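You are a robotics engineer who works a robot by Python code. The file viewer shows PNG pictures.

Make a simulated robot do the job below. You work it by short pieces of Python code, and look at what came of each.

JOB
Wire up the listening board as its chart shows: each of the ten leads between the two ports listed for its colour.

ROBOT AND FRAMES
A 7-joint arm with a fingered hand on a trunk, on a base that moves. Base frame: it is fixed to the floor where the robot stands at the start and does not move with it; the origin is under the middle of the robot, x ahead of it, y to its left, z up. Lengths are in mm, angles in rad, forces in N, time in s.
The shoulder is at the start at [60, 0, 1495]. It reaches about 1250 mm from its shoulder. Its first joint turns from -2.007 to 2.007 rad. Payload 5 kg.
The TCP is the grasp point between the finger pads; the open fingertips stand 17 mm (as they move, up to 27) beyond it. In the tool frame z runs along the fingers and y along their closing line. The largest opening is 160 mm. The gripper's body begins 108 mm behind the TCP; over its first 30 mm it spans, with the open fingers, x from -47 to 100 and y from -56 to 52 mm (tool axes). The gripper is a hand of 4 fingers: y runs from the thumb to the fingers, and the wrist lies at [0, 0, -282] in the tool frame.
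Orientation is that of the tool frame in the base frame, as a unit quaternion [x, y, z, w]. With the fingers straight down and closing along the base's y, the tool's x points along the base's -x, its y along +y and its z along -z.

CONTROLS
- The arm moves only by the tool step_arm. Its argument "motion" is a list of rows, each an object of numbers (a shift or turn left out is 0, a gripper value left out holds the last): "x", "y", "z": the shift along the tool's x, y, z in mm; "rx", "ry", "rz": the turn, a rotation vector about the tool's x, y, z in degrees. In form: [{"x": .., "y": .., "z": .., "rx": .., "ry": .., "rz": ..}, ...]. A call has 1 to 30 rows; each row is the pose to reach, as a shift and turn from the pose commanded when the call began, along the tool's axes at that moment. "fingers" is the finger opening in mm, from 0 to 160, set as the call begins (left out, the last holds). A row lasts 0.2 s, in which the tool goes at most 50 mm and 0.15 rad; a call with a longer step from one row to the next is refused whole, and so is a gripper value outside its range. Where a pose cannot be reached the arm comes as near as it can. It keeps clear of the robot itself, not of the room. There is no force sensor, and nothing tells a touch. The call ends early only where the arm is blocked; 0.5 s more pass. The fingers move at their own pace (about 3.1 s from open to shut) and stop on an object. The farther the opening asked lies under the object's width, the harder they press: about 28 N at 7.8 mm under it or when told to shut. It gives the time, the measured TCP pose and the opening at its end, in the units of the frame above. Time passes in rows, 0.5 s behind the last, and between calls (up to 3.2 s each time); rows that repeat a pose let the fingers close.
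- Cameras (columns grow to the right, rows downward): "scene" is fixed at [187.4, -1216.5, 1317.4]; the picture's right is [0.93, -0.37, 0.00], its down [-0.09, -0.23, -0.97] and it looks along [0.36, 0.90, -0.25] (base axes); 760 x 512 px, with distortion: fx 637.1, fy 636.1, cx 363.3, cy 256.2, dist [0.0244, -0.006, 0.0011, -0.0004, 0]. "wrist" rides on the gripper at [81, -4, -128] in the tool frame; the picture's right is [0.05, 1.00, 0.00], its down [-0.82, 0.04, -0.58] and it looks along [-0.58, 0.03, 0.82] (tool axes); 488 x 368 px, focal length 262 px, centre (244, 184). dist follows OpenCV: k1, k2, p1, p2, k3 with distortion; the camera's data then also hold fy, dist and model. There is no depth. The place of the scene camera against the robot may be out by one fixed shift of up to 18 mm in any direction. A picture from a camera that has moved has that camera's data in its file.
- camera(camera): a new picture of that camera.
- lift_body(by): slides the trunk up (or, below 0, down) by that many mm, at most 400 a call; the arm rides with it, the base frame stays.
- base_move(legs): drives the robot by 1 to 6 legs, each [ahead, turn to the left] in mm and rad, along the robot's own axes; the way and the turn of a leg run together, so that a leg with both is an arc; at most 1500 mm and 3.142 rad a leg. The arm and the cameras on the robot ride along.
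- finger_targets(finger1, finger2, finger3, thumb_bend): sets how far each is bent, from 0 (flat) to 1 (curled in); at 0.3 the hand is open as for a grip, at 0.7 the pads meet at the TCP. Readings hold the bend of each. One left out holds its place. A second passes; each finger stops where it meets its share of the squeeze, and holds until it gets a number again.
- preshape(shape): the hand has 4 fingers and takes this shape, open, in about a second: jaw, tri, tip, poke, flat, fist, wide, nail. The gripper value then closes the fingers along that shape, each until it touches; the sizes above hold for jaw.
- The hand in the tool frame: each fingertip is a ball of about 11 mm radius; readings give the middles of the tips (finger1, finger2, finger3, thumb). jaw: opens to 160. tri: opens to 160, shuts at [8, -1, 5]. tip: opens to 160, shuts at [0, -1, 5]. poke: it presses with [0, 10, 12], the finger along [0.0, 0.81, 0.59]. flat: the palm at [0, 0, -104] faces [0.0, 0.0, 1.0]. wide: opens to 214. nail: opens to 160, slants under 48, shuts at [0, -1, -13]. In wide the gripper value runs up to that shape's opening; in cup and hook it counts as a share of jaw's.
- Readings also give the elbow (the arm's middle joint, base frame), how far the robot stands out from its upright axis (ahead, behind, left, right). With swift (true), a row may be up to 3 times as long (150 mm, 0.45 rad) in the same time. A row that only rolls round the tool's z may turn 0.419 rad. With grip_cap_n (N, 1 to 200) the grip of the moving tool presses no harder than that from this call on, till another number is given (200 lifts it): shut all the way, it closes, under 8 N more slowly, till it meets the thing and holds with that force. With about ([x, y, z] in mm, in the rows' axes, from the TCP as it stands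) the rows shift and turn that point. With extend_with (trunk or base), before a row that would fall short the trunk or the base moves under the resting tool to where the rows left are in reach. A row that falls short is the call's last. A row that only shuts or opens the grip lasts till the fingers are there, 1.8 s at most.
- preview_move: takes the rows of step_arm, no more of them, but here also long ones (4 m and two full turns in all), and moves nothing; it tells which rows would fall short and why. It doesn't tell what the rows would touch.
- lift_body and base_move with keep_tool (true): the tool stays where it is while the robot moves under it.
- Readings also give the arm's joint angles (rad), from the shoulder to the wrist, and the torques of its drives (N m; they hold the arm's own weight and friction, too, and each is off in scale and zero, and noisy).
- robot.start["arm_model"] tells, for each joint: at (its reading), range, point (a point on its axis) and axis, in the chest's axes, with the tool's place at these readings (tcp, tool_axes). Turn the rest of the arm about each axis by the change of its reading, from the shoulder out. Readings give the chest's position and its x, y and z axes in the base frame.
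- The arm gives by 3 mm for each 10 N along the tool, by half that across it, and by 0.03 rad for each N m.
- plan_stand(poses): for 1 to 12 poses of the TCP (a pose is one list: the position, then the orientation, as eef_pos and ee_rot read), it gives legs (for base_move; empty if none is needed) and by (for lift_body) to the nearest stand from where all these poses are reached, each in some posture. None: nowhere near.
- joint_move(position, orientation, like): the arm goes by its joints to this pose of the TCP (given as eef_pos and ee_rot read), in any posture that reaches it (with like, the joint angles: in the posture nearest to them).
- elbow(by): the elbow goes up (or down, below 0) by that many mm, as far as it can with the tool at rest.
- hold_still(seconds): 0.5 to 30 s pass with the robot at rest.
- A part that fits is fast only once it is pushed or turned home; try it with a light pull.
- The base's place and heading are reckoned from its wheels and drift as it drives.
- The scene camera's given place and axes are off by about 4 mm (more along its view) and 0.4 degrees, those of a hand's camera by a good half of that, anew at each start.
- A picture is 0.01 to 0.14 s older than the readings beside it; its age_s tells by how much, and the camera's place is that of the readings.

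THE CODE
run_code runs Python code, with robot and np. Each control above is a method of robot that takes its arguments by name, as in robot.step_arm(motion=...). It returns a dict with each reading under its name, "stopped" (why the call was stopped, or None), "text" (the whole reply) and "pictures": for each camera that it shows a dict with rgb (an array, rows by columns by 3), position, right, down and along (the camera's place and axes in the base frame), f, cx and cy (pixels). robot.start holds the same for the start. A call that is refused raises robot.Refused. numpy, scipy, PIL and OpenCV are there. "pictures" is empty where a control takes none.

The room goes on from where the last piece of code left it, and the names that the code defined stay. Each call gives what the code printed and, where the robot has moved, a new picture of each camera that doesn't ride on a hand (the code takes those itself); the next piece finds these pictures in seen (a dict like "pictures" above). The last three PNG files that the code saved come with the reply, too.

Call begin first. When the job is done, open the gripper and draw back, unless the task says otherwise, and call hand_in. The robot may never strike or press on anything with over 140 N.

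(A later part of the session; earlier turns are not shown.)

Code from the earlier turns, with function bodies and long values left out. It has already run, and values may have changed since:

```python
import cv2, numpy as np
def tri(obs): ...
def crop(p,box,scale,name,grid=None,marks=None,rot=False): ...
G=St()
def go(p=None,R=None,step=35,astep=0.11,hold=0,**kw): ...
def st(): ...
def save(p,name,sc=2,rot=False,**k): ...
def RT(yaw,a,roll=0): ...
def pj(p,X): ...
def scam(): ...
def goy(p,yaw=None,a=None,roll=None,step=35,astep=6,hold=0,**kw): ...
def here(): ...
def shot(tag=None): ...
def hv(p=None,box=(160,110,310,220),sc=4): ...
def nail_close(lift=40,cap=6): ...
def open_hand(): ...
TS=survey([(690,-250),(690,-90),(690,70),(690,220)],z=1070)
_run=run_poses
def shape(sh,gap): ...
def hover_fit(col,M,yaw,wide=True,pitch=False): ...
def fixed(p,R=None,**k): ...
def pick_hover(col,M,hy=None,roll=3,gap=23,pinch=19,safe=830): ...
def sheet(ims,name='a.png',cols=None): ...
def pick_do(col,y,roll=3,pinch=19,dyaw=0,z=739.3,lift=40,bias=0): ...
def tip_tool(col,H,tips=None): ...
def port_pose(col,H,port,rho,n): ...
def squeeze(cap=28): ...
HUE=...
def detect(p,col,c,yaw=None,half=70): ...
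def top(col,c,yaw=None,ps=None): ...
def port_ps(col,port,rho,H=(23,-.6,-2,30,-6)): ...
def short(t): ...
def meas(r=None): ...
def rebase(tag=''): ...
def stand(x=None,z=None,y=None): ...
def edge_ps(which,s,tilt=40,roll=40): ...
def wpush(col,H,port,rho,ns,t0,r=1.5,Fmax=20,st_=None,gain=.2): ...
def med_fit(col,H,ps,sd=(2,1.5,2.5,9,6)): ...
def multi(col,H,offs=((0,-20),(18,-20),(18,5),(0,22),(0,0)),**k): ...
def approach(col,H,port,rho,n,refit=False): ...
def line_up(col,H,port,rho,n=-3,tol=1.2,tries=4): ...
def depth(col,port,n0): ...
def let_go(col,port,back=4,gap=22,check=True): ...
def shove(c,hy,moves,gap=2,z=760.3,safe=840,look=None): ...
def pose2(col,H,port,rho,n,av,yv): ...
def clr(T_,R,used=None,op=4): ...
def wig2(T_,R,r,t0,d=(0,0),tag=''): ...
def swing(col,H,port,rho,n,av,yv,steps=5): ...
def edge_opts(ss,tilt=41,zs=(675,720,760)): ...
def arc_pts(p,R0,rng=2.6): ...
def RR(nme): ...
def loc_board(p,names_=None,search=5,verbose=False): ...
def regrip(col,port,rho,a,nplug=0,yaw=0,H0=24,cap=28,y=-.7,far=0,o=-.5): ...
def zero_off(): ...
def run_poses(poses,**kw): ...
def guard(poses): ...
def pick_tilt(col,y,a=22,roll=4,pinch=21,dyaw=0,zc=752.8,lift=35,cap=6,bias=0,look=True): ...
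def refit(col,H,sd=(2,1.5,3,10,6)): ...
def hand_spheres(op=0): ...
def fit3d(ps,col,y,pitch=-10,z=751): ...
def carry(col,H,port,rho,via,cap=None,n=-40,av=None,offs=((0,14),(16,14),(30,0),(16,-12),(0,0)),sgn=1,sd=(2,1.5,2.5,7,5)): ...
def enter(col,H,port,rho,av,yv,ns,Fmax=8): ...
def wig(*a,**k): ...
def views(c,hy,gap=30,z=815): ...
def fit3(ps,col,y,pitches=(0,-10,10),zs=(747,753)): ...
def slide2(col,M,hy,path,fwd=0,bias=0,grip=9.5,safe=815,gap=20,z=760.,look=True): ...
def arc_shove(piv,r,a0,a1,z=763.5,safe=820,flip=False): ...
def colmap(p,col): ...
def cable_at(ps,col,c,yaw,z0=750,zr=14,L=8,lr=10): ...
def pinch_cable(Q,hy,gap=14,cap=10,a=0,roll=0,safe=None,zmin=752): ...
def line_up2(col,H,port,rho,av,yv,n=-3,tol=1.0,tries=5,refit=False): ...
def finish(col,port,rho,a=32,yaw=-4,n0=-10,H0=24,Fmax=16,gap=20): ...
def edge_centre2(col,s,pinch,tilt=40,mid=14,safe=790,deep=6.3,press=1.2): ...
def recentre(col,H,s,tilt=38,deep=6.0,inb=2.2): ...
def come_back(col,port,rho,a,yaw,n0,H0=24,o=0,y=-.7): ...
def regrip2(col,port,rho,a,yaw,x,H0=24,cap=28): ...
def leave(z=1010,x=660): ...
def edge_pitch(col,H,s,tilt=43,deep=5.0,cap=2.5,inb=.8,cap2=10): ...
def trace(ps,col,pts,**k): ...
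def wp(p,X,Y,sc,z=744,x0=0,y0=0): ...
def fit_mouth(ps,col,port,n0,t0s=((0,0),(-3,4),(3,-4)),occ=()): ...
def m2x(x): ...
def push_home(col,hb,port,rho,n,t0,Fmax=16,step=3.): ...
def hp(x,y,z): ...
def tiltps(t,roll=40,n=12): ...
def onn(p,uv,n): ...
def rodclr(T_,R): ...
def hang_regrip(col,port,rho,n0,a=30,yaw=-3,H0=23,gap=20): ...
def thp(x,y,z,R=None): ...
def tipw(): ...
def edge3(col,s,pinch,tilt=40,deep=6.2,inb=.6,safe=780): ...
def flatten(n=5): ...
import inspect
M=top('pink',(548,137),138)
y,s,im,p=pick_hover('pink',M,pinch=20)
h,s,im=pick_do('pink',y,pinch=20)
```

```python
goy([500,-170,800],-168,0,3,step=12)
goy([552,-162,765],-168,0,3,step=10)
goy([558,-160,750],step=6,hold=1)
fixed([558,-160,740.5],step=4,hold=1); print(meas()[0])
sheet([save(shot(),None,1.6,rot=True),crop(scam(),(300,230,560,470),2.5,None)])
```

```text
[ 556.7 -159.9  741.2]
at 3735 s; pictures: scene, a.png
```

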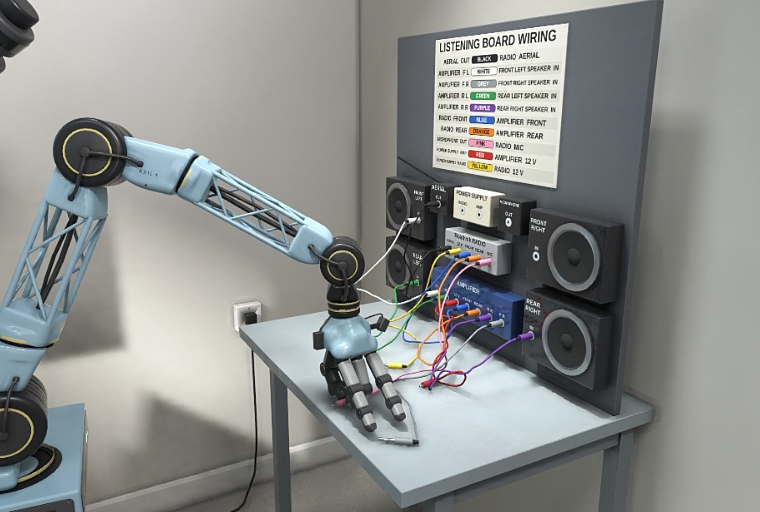

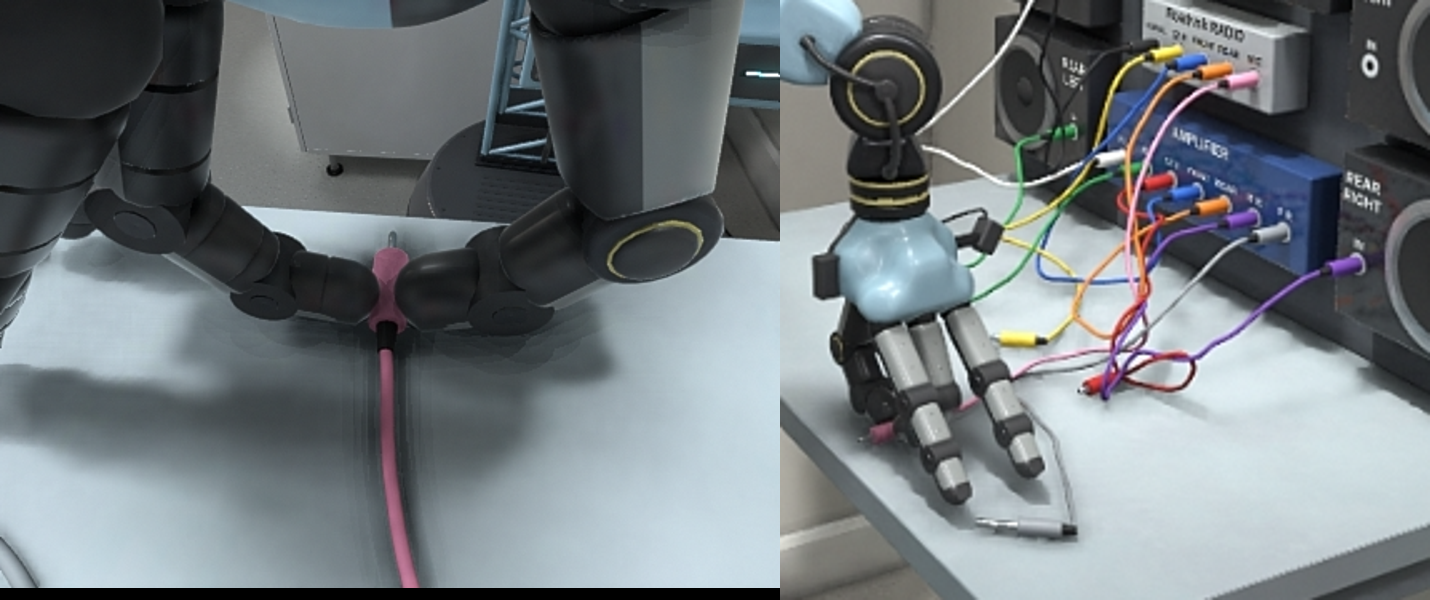

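```python
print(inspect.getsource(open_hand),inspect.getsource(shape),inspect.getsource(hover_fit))
go(fingers=9,grip_cap_n=200,hold=2); go(fingers=21,hold=3); i0=hv(); go(G.p+[0,0,40],step=10,hold=1)
i1=save(shot(),None,1.3,rot=True)
goy([600,-100,880],-185,0,0,step=20)
shape('nail',40)
goy([690,-30,880],-205,0,0,step=20,hold=2); p=shot()
sheet([i0,i1,save(p,None,1.5,rot=True)])
```

```text
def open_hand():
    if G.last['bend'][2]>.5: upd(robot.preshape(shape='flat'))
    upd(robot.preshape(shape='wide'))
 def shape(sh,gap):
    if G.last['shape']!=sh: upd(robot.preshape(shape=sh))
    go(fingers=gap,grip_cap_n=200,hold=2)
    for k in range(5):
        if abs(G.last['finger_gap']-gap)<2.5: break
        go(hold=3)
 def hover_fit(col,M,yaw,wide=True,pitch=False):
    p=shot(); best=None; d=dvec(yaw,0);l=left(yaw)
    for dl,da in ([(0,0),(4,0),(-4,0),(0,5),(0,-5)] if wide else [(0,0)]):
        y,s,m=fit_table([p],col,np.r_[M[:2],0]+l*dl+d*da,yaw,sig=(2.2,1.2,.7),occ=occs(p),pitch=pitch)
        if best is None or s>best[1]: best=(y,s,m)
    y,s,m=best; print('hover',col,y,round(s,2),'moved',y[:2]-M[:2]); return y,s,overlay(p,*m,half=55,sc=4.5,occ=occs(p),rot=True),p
at 3743 s; pictures: scene, a.png
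```

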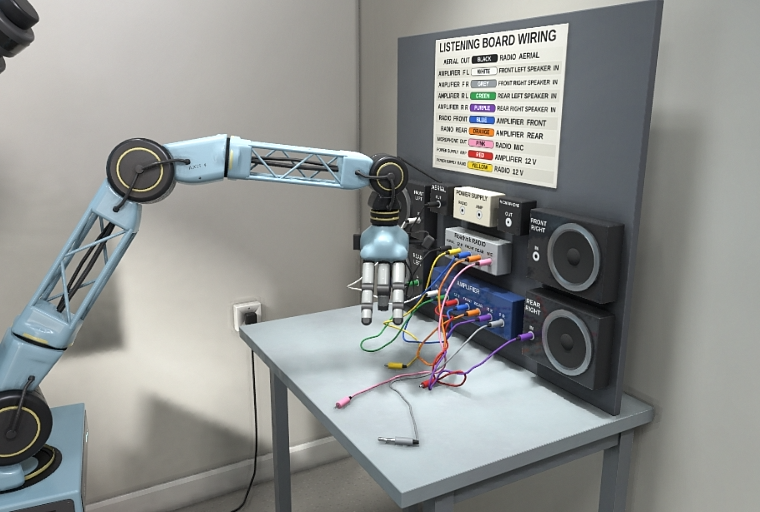

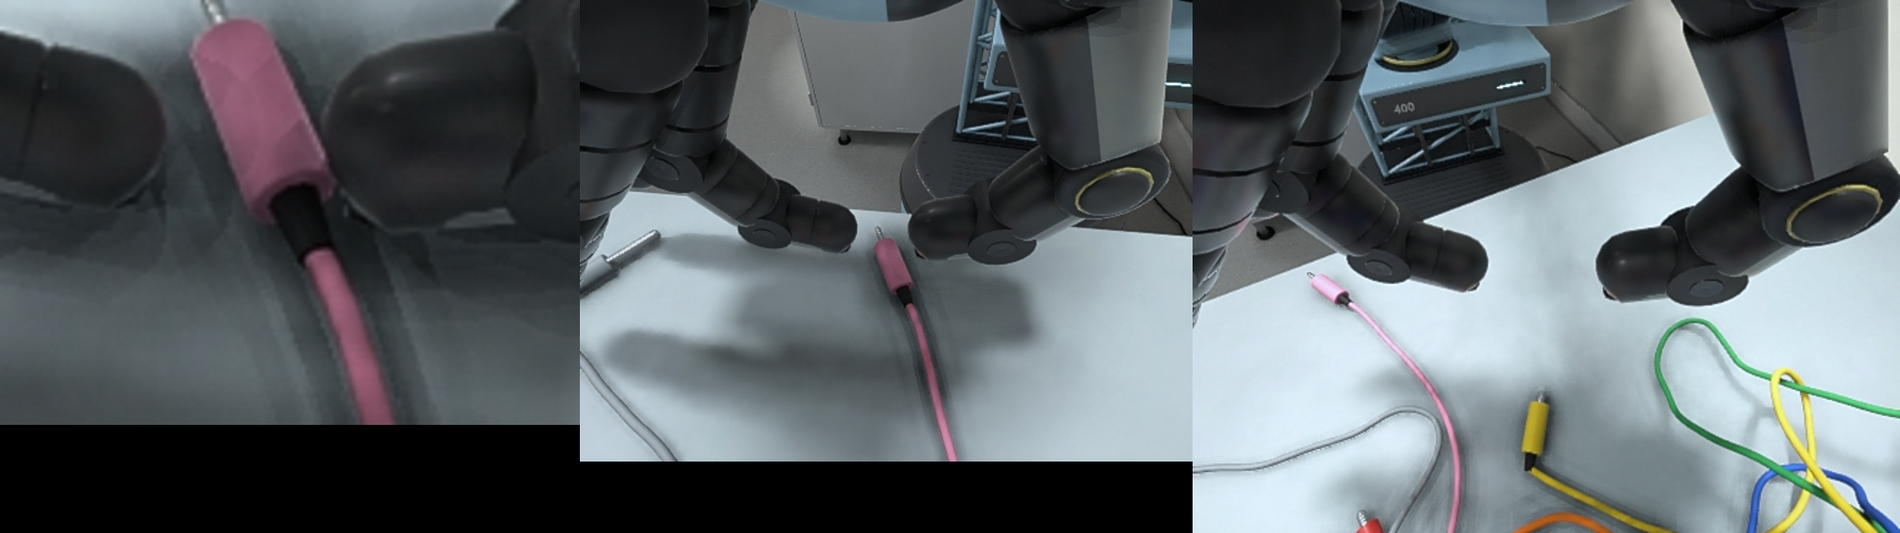

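```python
Y1,s,m=detect(p,'yellow',(715,-45),150,half=45)[0]; print(Y1,s)
ps=[]
for P,yw,a_,r_ in (((700,70,900),-180,-15,0),((700,10,890),-165,-15,0),((710,120,900),-200,-15,0)):
    goy(P,yw,a_,r_,step=20,hold=2); ps.append(shot())
ims=[]
for q in ps:
    uv=pj(q,[800,70,790]).ravel(); ims.append(crop(q,(uv[0]-95,uv[1]-100,uv[0]+95,uv[1]+90),3.3,None,rot=True))
sheet(ims)
```

```text
[ 710.61  -43.37 -210.87] 1.17710982805888
at 3748 s; pictures: scene, a.png
```

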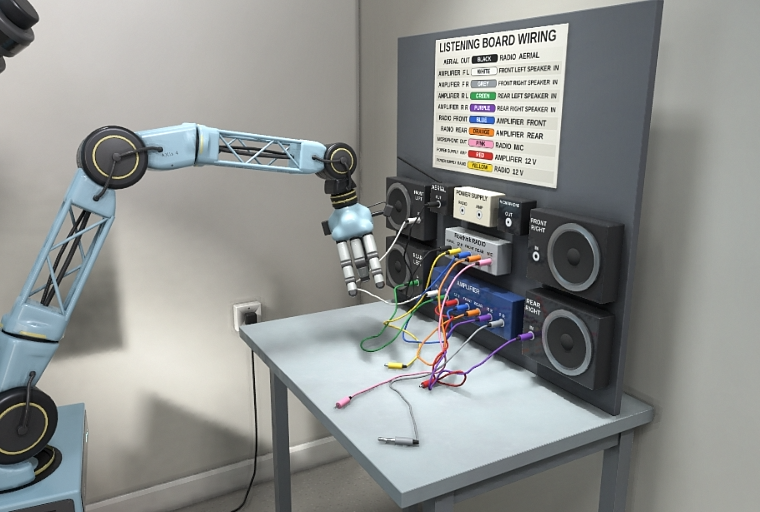

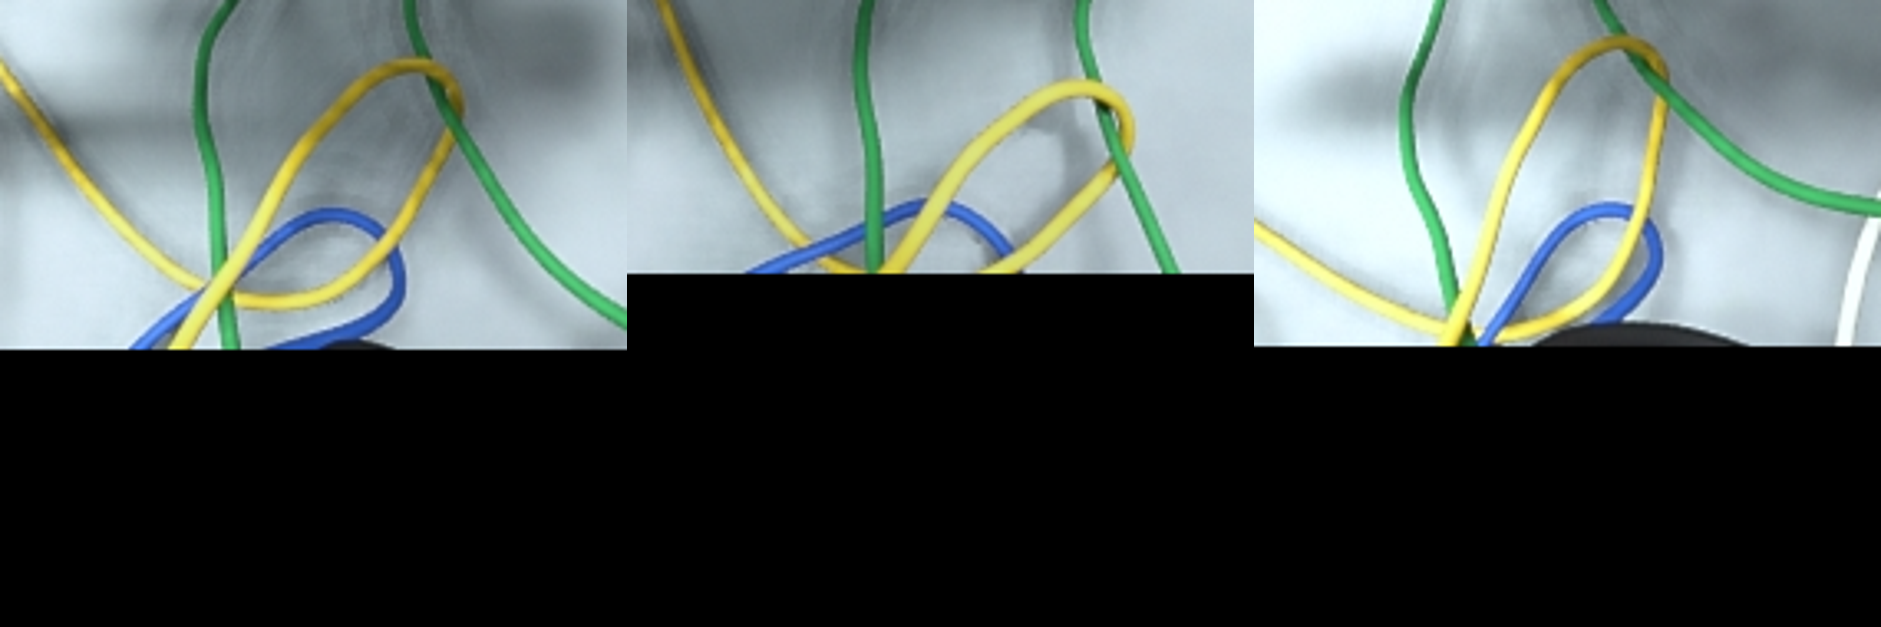

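```python
def back(q,X,Y,uv,sc=3.3,w=190,h=190,x0=95,y0=100):
    # pixel in rotated crop -> image px
    bx,by=round(uv[0]-x0),round(uv[1]-y0)
    return np.array([bx+(w*sc-X)/sc-.5,by+(h*sc-Y)/sc-.5])
uvs=[pj(q,[800,70,790]).ravel() for q in ps]
ap=tri([(ps[0],back(ps[0],430,68,uvs[0])),(ps[1],back(ps[1],1097-627,92,uvs[1])),(ps[2],back(ps[2],1630-1254,44,uvs[2]))]); print(ap)
allp=ps+list(TS[1:])
for c,yw,z0 in (((765,97),100,790),((772,85),135,800),((785,72),150,815),((800,62),155,840)):
    cable_at(allp,'yellow',c,yw,z0=z0,zr=40,L=6,lr=16)
for c,yw,z0 in (((785,98),150,775),((800,80),120,765),((806,50),90,755),((795,15),60,750)):
    cable_at(allp,'yellow',c,yw,z0=z0,zr=25,L=6,lr=10)
for c,yw,z0 in (((770,105),190,780),((740,98),180,765),((800,60),180,790),((770,50),200,770)):
    cable_at(allp,'green',c,yw,z0=z0,zr=35,L=6,lr=14)
for c,yw,z0 in (((792,75),90,765),((805,45),60,760),((830,20),45,760)):
    cable_at(allp,'blue',c,yw,z0=z0,zr=35,L=6,lr=14)
```

```text
(array([746.16, 101.32, 771.16]), [1.1, 0.3, 1.1])
cable [777.8  99.3 772.7] yaw 148.9 pitch 2.7 score 0.91
cable [783.3  96.3 770.2] yaw 147.2 pitch 4.3 score 0.91
cable [778.4  60.6 816.2] yaw 154.1 pitch -10.0 score 0.89
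cable [794.8  50.9 830.4] yaw 149.0 pitch -10.7 score 0.85
cable [783.9  96.  770.3] yaw 148.0 pitch 7.4 score 0.9
cable [802.   81.2 761.3] yaw 124.0 pitch 5.0 score 0.75
cable [809.7  50.  757. ] yaw 85.5 pitch -5.3 score 0.83
cable [796.6  14.1 747.3] yaw 53.9 pitch 1.4 score 0.85
cable [768.7 112.3 793.5] yaw 214.3 pitch -3.7 score 0.94
cable [740.   98.5 769.7] yaw 206.5 pitch -9.0 score 0.82
cable [800.   52.8 823.1] yaw 198.7 pitch -6.9 score 0.65
cable [772.1  44.2 802.8] yaw 203.1 pitch -11.2 score 0.92
cable [786.5  75.  764.7] yaw 91.5 pitch -2.2 score 0.76
cable [807.4  43.6 752.5] yaw 125.4 pitch -3.5 score 0.68
cable [817.3  32.7 749.5] yaw 122.0 pitch -9.1 score 0.66
at 3748 s; pictures: none, as the robot has not moved
```

```python
shape('tip',16); G.mode='tip'
goy([735,95,860],-222,-15,3,step=15,hold=2); q1=shot()
goy([745,75,845],-222,-15,3,step=15,hold=2); q2=shot()
for c,yw,z0 in (((752,88),125,782),((760,76),130,795),((770,66),135,805)):
    cable_at(ps+[q1,q2],'yellow',c,yw,z0=z0,zr=12,L=5,lr=8)
sheet([save(q1,None,1.7,rot=True),save(q2,None,1.7,rot=True)])
```

```text
cable [748.6  85.6 793.6] yaw 118.3 pitch -0.6 score 0.87
cable [758.2  74.5 801.8] yaw 136.0 pitch -0.9 score 0.96
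cable [769.3  65.3 809. ] yaw 146.8 pitch -2.1 score 0.95
at 3756 s; pictures: scene, a.png
```

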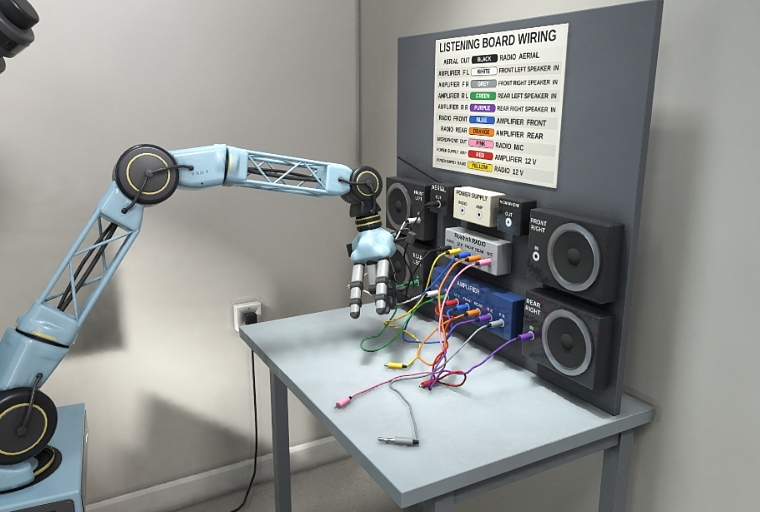

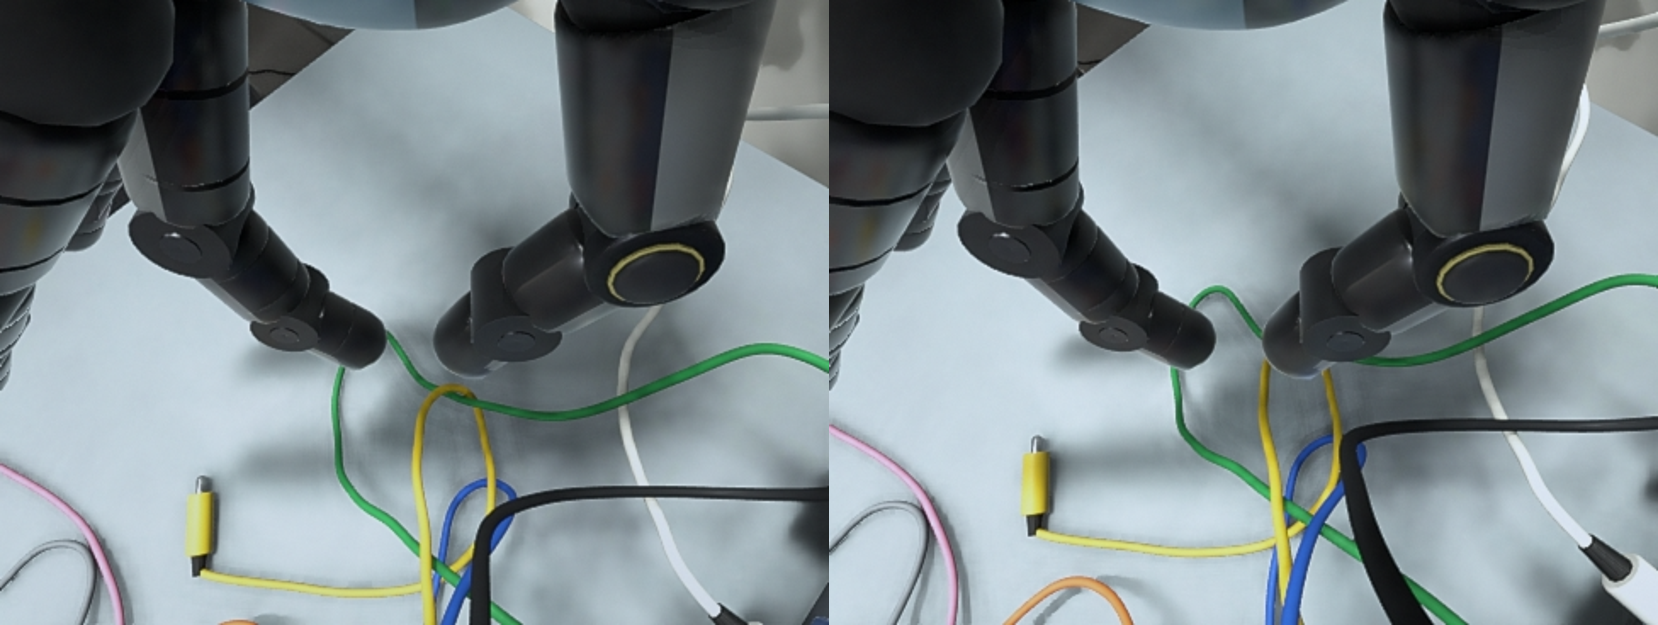

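```python
for c,yw,z0 in (((790,95),45,850),((790,130),70,860)):
    cable_at([q1,q2],'black',c,yw,z0=z0,zr=50,L=6,lr=30) if 'black' in HUE else None
ims=pinch_cable([753.5,79.8,797],-230,gap=15,cap=12,a=-15,roll=3)
sheet(ims+[save(shot(),None,1.4,rot=True),crop(scam(),(320,200,500,400),2.6,None)],cols=4)
```

```text
down [-0.88 -0.4   0.73]
tip gap 0.0 bend [0.13, 0.7, 0.13, 0.7] tips [[29.5, 110.6, -3.9], [0.1, 9.0, 7.0], [-30.2, 111.5, -4.8], [-0.2, -11.5, 5.3]]
at 3765 s; pictures: scene, a.png
```

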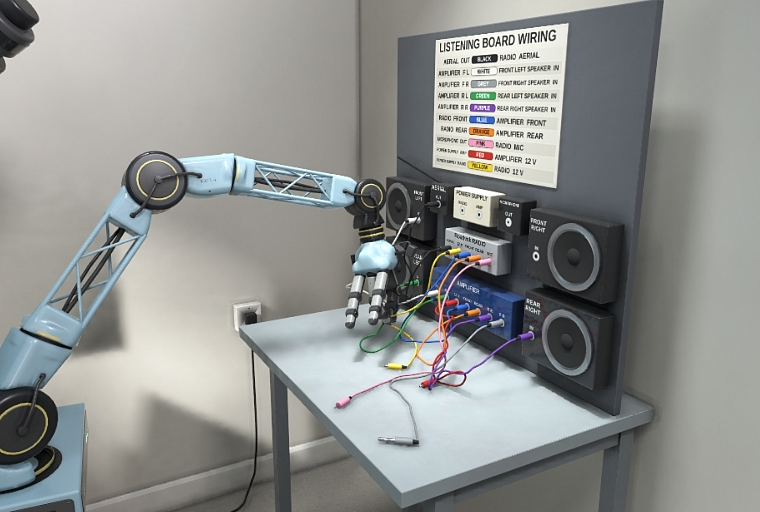

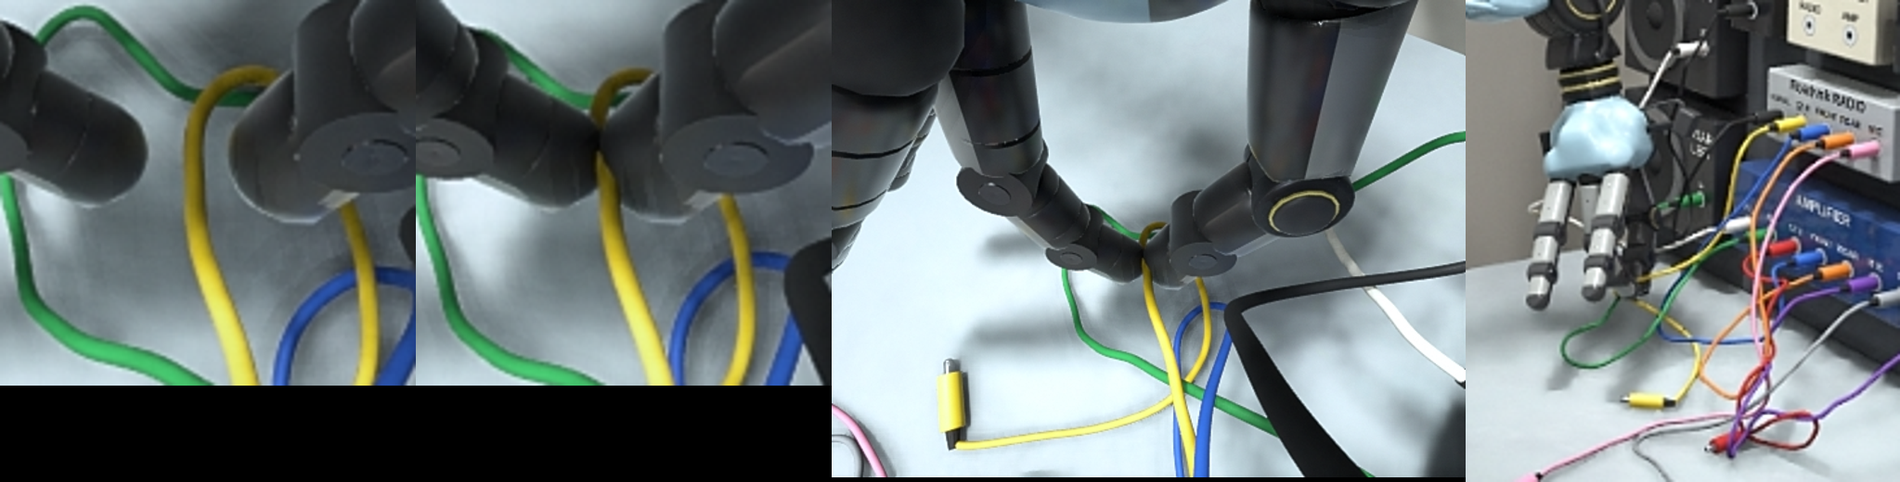

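```python
ims=[]
goy([722,108,850],-222,-15,3,step=10,hold=1); ims+=[save(shot(),None,1.2,rot=True),crop(scam(),(320,200,500,400),2.2,None)]
goy([700,130,910],-215,-15,3,step=10,hold=1); ims+=[save(shot(),None,1.2,rot=True),crop(scam(),(320,200,500,400),2.2,None)]
sheet(ims,cols=2)
```

```text
at 3769 s; pictures: scene, a.png
```

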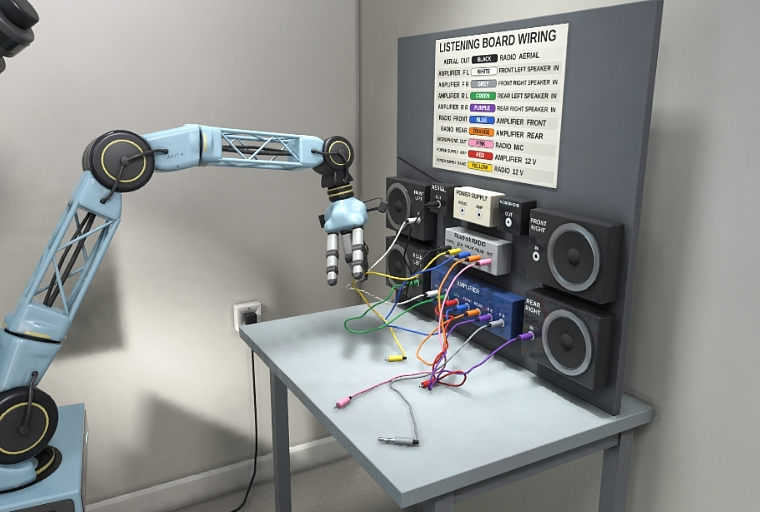

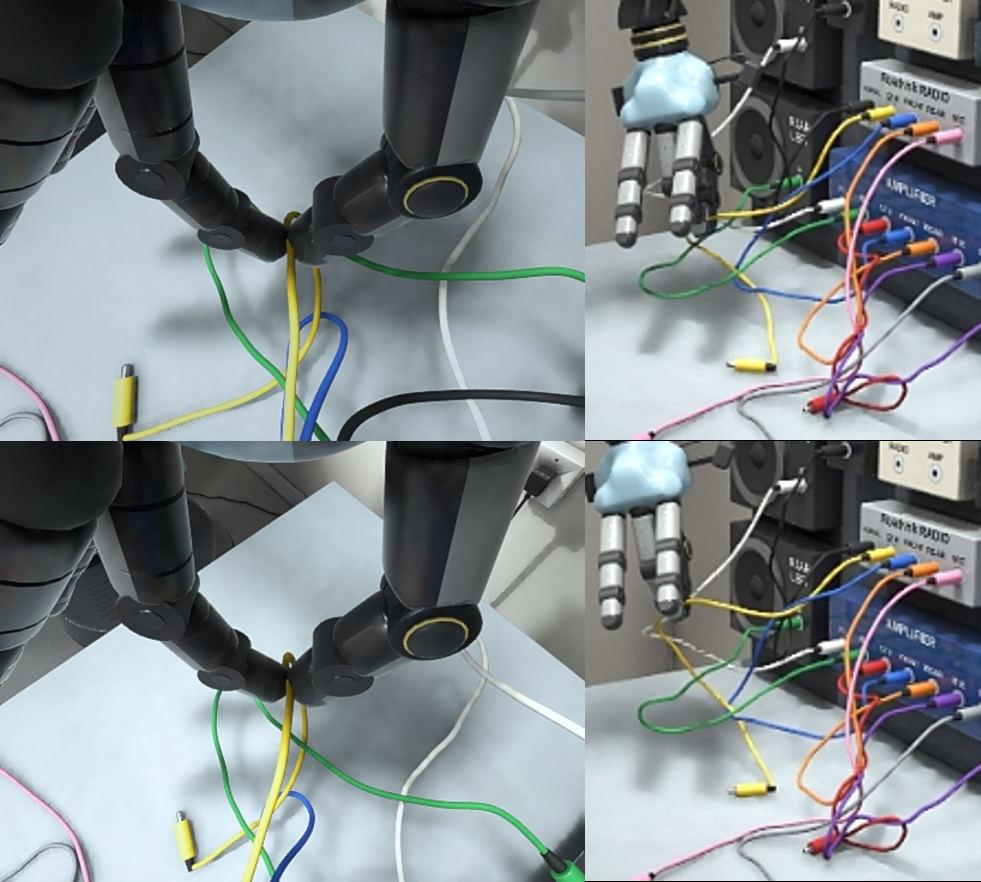

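```python
stand(z=900)
ims=[]
for P in ([695,135,960],[700,135,1010]):
    goy(P,-215,-15,3,step=8,hold=2); ims+=[save(shot(),None,1.2,rot=True),crop(scam(),(320,190,500,390),2.2,None)]
sheet(ims,cols=2)
```

```text
trunk kept to [ 1.9  1.3 -1. ] [-0.44  0.07 -0.23] [-97.1, -0.3, 0.004] 789.7 None
at 3775 s; pictures: scene, a.png
```

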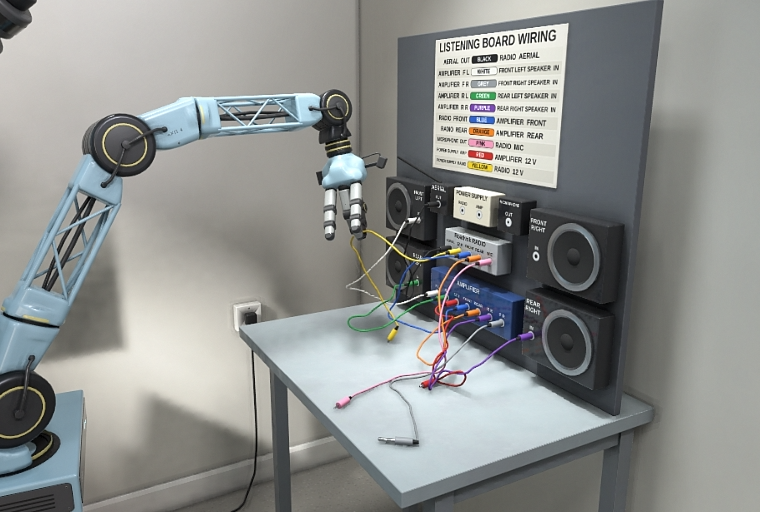

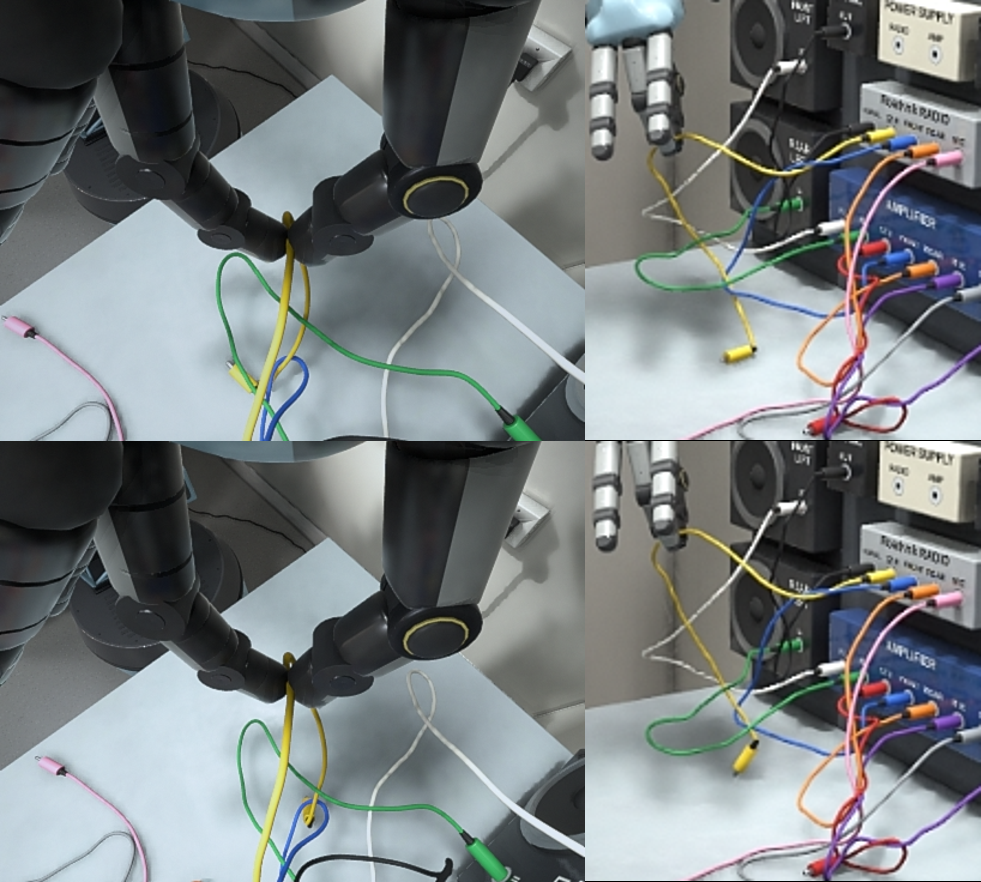

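```python
st(); stand(z=900)
ims=[]
for P in ([715,125,1060],[735,115,1110]):
    goy(P,-205,-20,3,step=6,hold=2); ims+=[save(shot(),None,1.2,rot=True),crop(scam(),(320,170,500,370),2.2,None)]
sheet(ims,cols=2)
```

```text
t 3774.8 pos [ 699.   136.2 1009.4] err [-1.71 -0.65  0.06] rerr(deg) [-0.44  0.07 -0.23] gap 130.3 q [-0.445, 0.447, -0.288, 1.107, -0.108, 1.464, 2.379]
trunk kept to [-0.7  1.  -0.5] [-0.53  0.24  0.  ] [-97.1, -0.3, 0.004] 899.3 None
at 3783 s; pictures: scene, a.png
```

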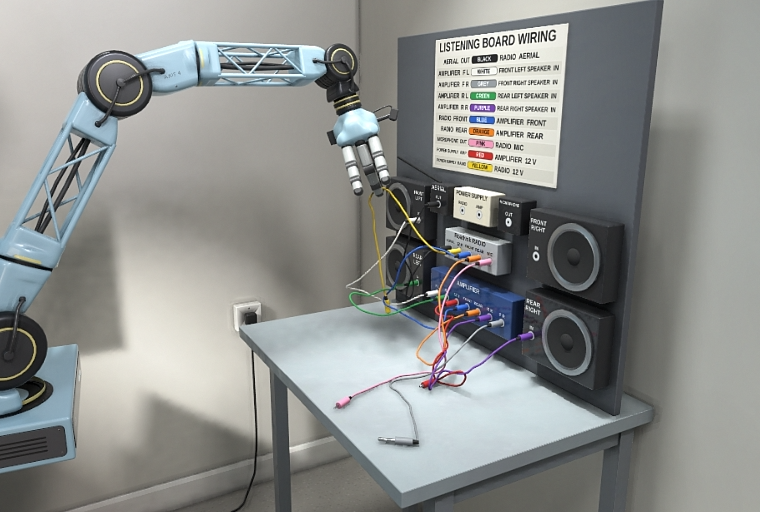

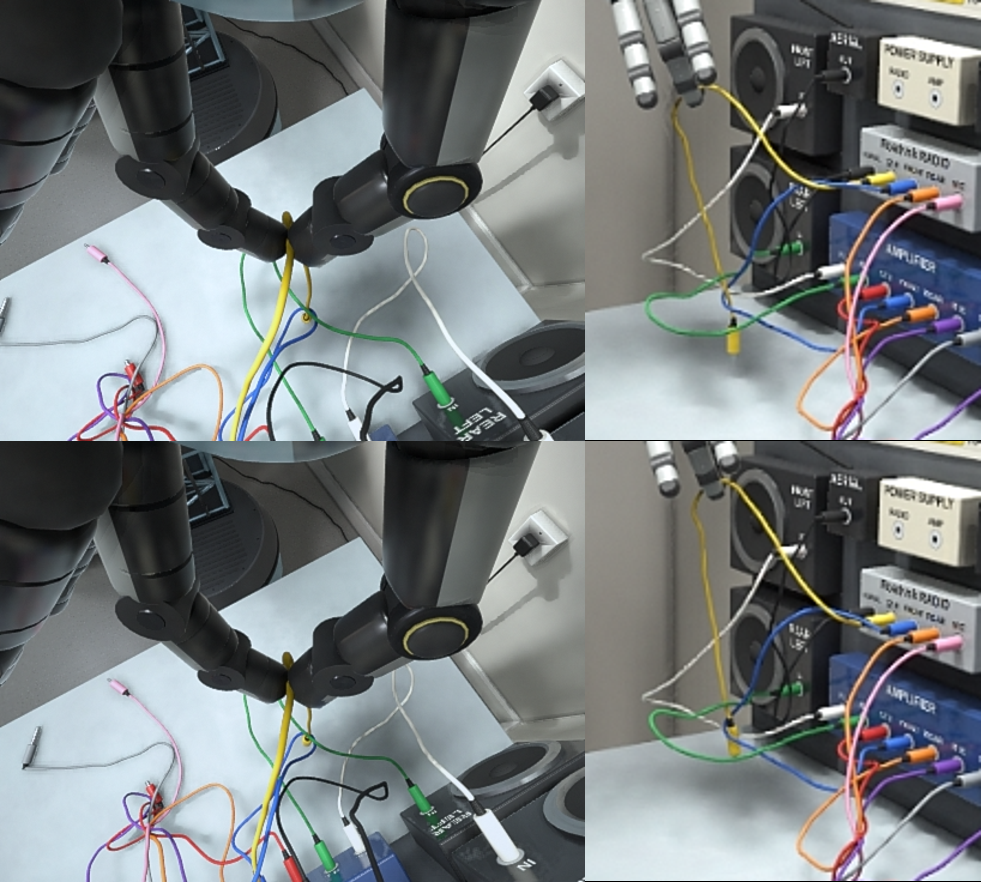

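```python
stand(z=960)
ims=[]
for P in ([765,100,1140],[795,85,1170]):
    goy(P,-195,-28,3,step=6,astep=3,hold=2); ims+=[save(shot(),None,1.2,rot=True),crop(scam(),(330,140,520,360),2.0,None)]
sheet(ims,cols=2)
```

```text
trunk kept to [1.1 0.3 0.6] [-0.42  0.19 -0.24] [-97.1, -0.3, 0.004] 959.4 None
at 3790 s; pictures: scene, a.png
```

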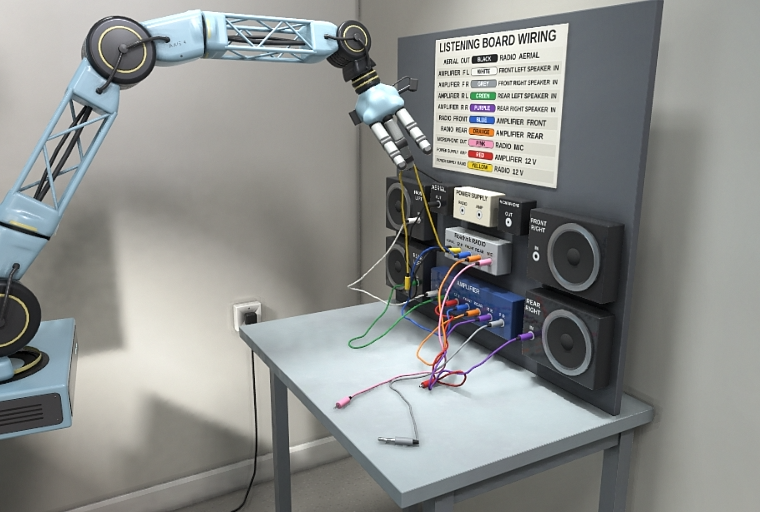

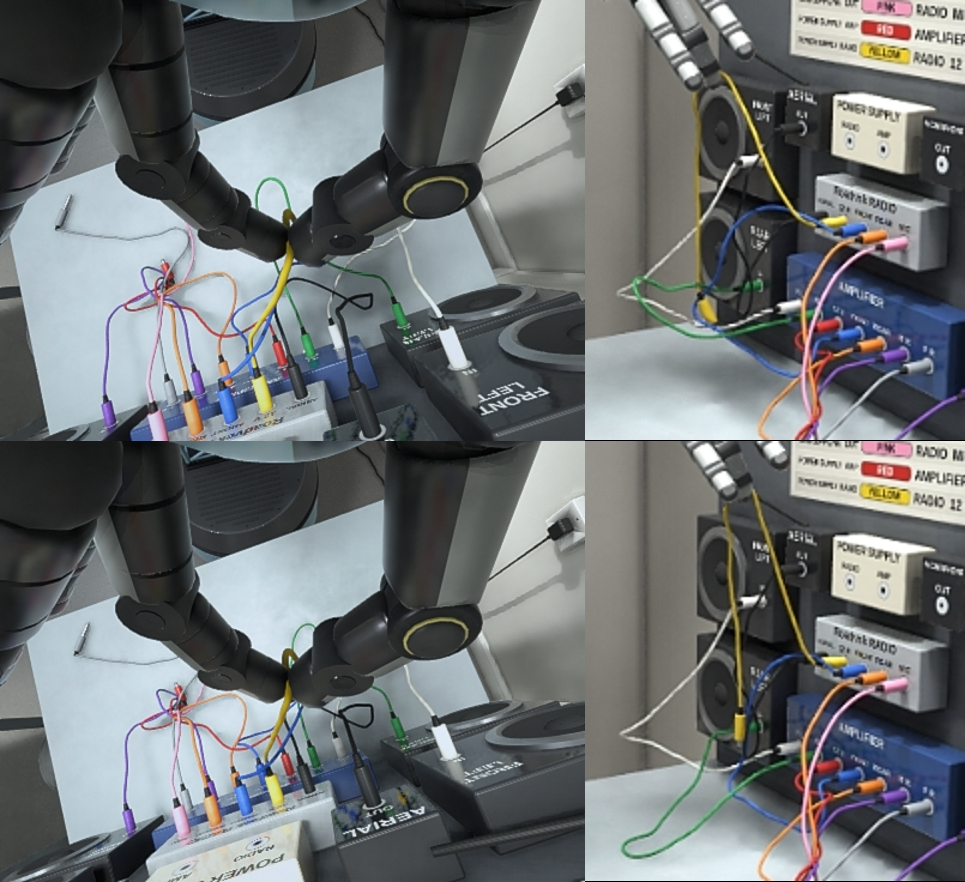

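```python
goy([770,45,1160],-190,-25,3,step=7,astep=3); goy([735,10,1130],-185,-20,3,step=7,astep=3)
stand(z=900)
goy([690,-5,1090],-182,-15,3,step=6,astep=3,hold=3)
sheet([save(shot(),None,1.4,rot=True),crop(scam(),(310,170,520,420),2.3,None)])
```

```text
trunk kept to [-0.7  0.5  0.7] [-0.26  0.16 -0.24] [-97.1, -0.3, 0.004] 900.3 None
at 3800 s; pictures: scene, a.png
```

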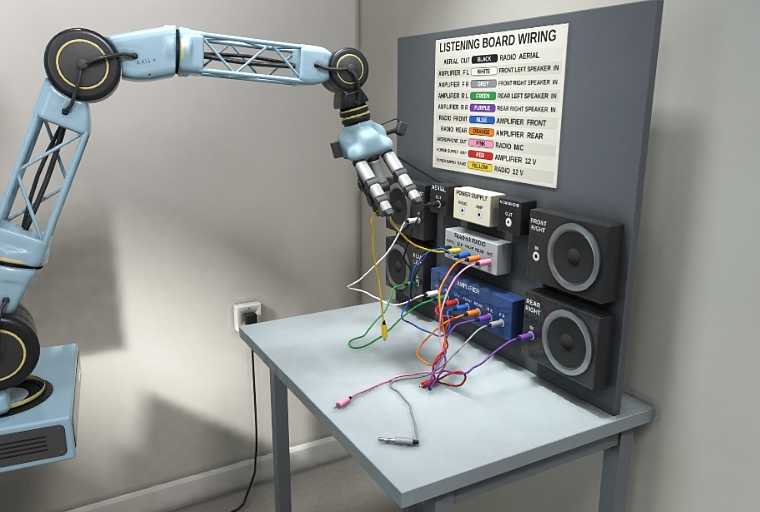

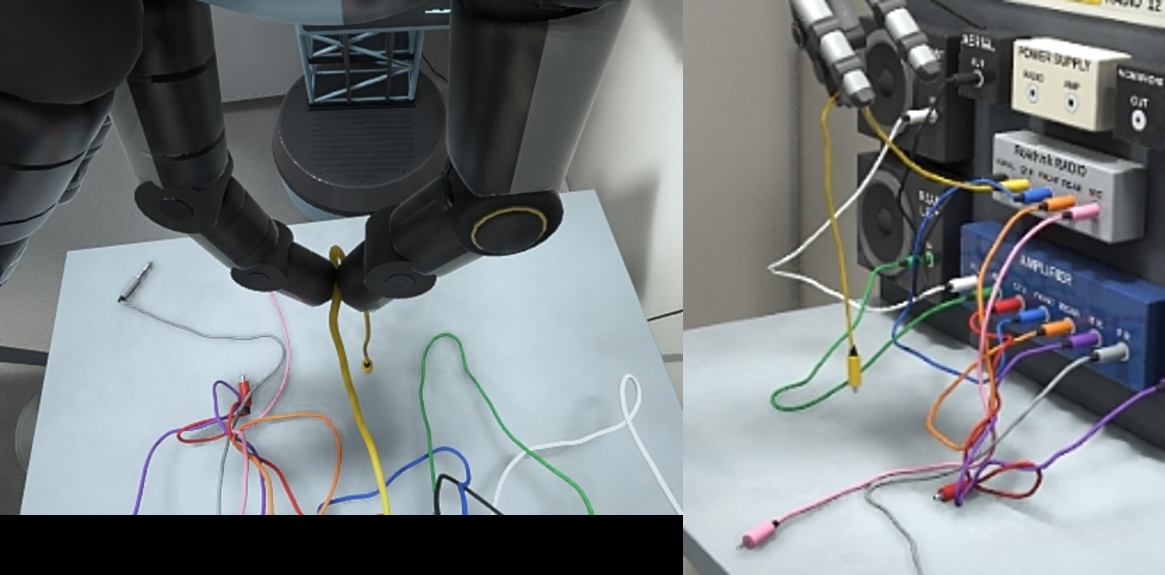

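```python
ims=[]
goy([662,-8,1048],-182,-10,3,step=5,astep=3,hold=3); goy([660,-8,1034],step=4,hold=2); ims+=[crop(scam(),(310,190,500,420),2.,None)]
goy([685,0,1000],step=5,hold=2); ims+=[crop(scam(),(310,190,500,420),2.,None)]
stand(z=820)
goy([705,15,950],step=6,hold=2); ims+=[crop(scam(),(310,190,500,420),2.,None),save(shot(),None,1.3,rot=True)]
sheet(ims)
```

```text
trunk kept to [ 1.  -0.6  1.7] [-0.05  0.2   0.12] [-97.1, -0.3, 0.004] 819.8 None
at 3812 s; pictures: scene, a.png
```

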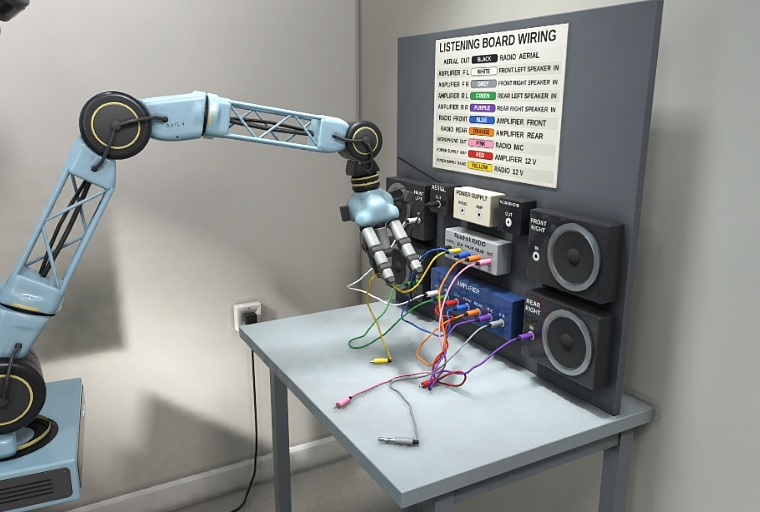

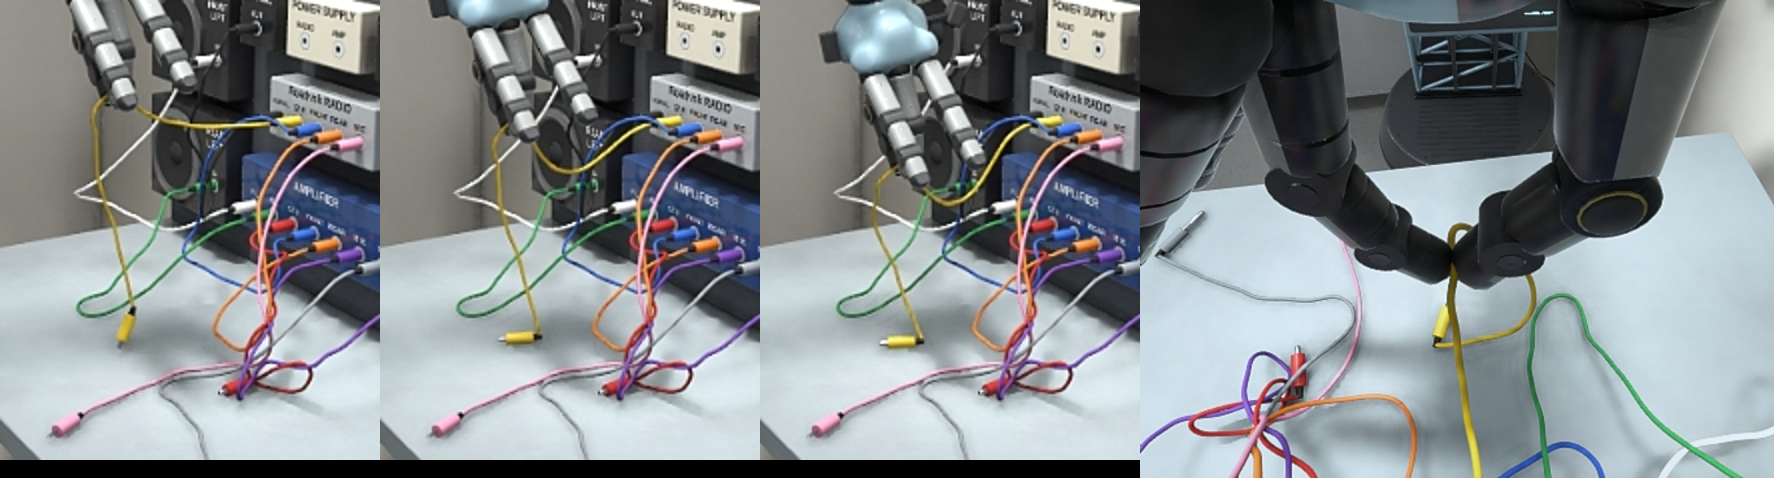

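```python
ims=[]
goy([730,50,895],-190,-15,3,step=6,hold=1); goy([750,70,850],-195,-18,3,step=6,hold=2); ims+=[save(shot(),None,1.3,rot=True)]
go(fingers=24,grip_cap_n=200,hold=4); ims+=[save(shot(),None,1.3,rot=True)]
goy(here()+[-15,0,40],step=10); goy([660,20,900],-200,0,0,step=15,hold=2); shape('nail',40); G.mode='nail'; p=shot(); ims+=[save(p,None,1.3,rot=True)]
sheet(ims)
```

```text
at 3830 s; pictures: scene, a.png
```

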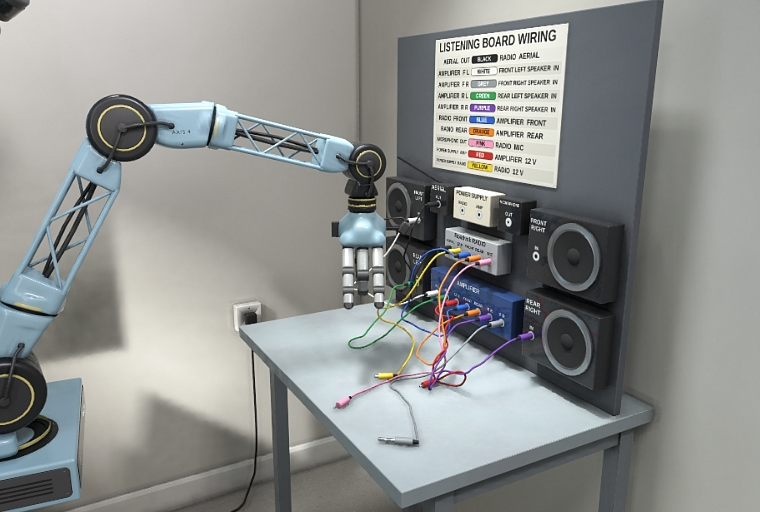

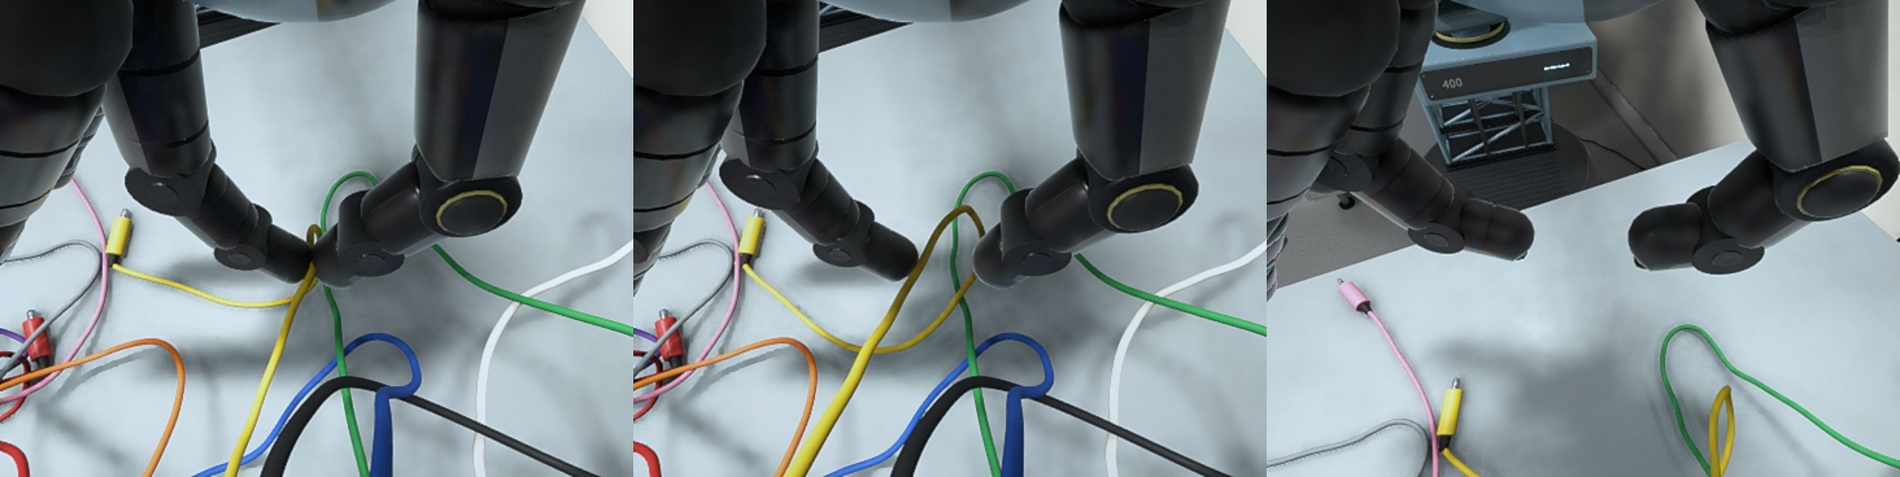

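```python
Y1,s,m=detect(p,'yellow',(665,-85),160,half=45)[0]; print(Y1,s)
ps=[]
for P,yw,a_,r_ in (((725,30,930),-180,-5,0),((725,-20,920),-180,-5,-10)):
    goy(P,yw,a_,r_,step=20,hold=2); ps.append(shot())
sheet([crop(q,(90,0,400,230),3,None,rot=True) for q in ps]); crop(scam(),(330,230,520,410),5,'b.png')
```

```text
[ 678.2   -84.74 -195.01] 0.8227200620242735
at 3833 s; pictures: scene, a.png, b.png
```

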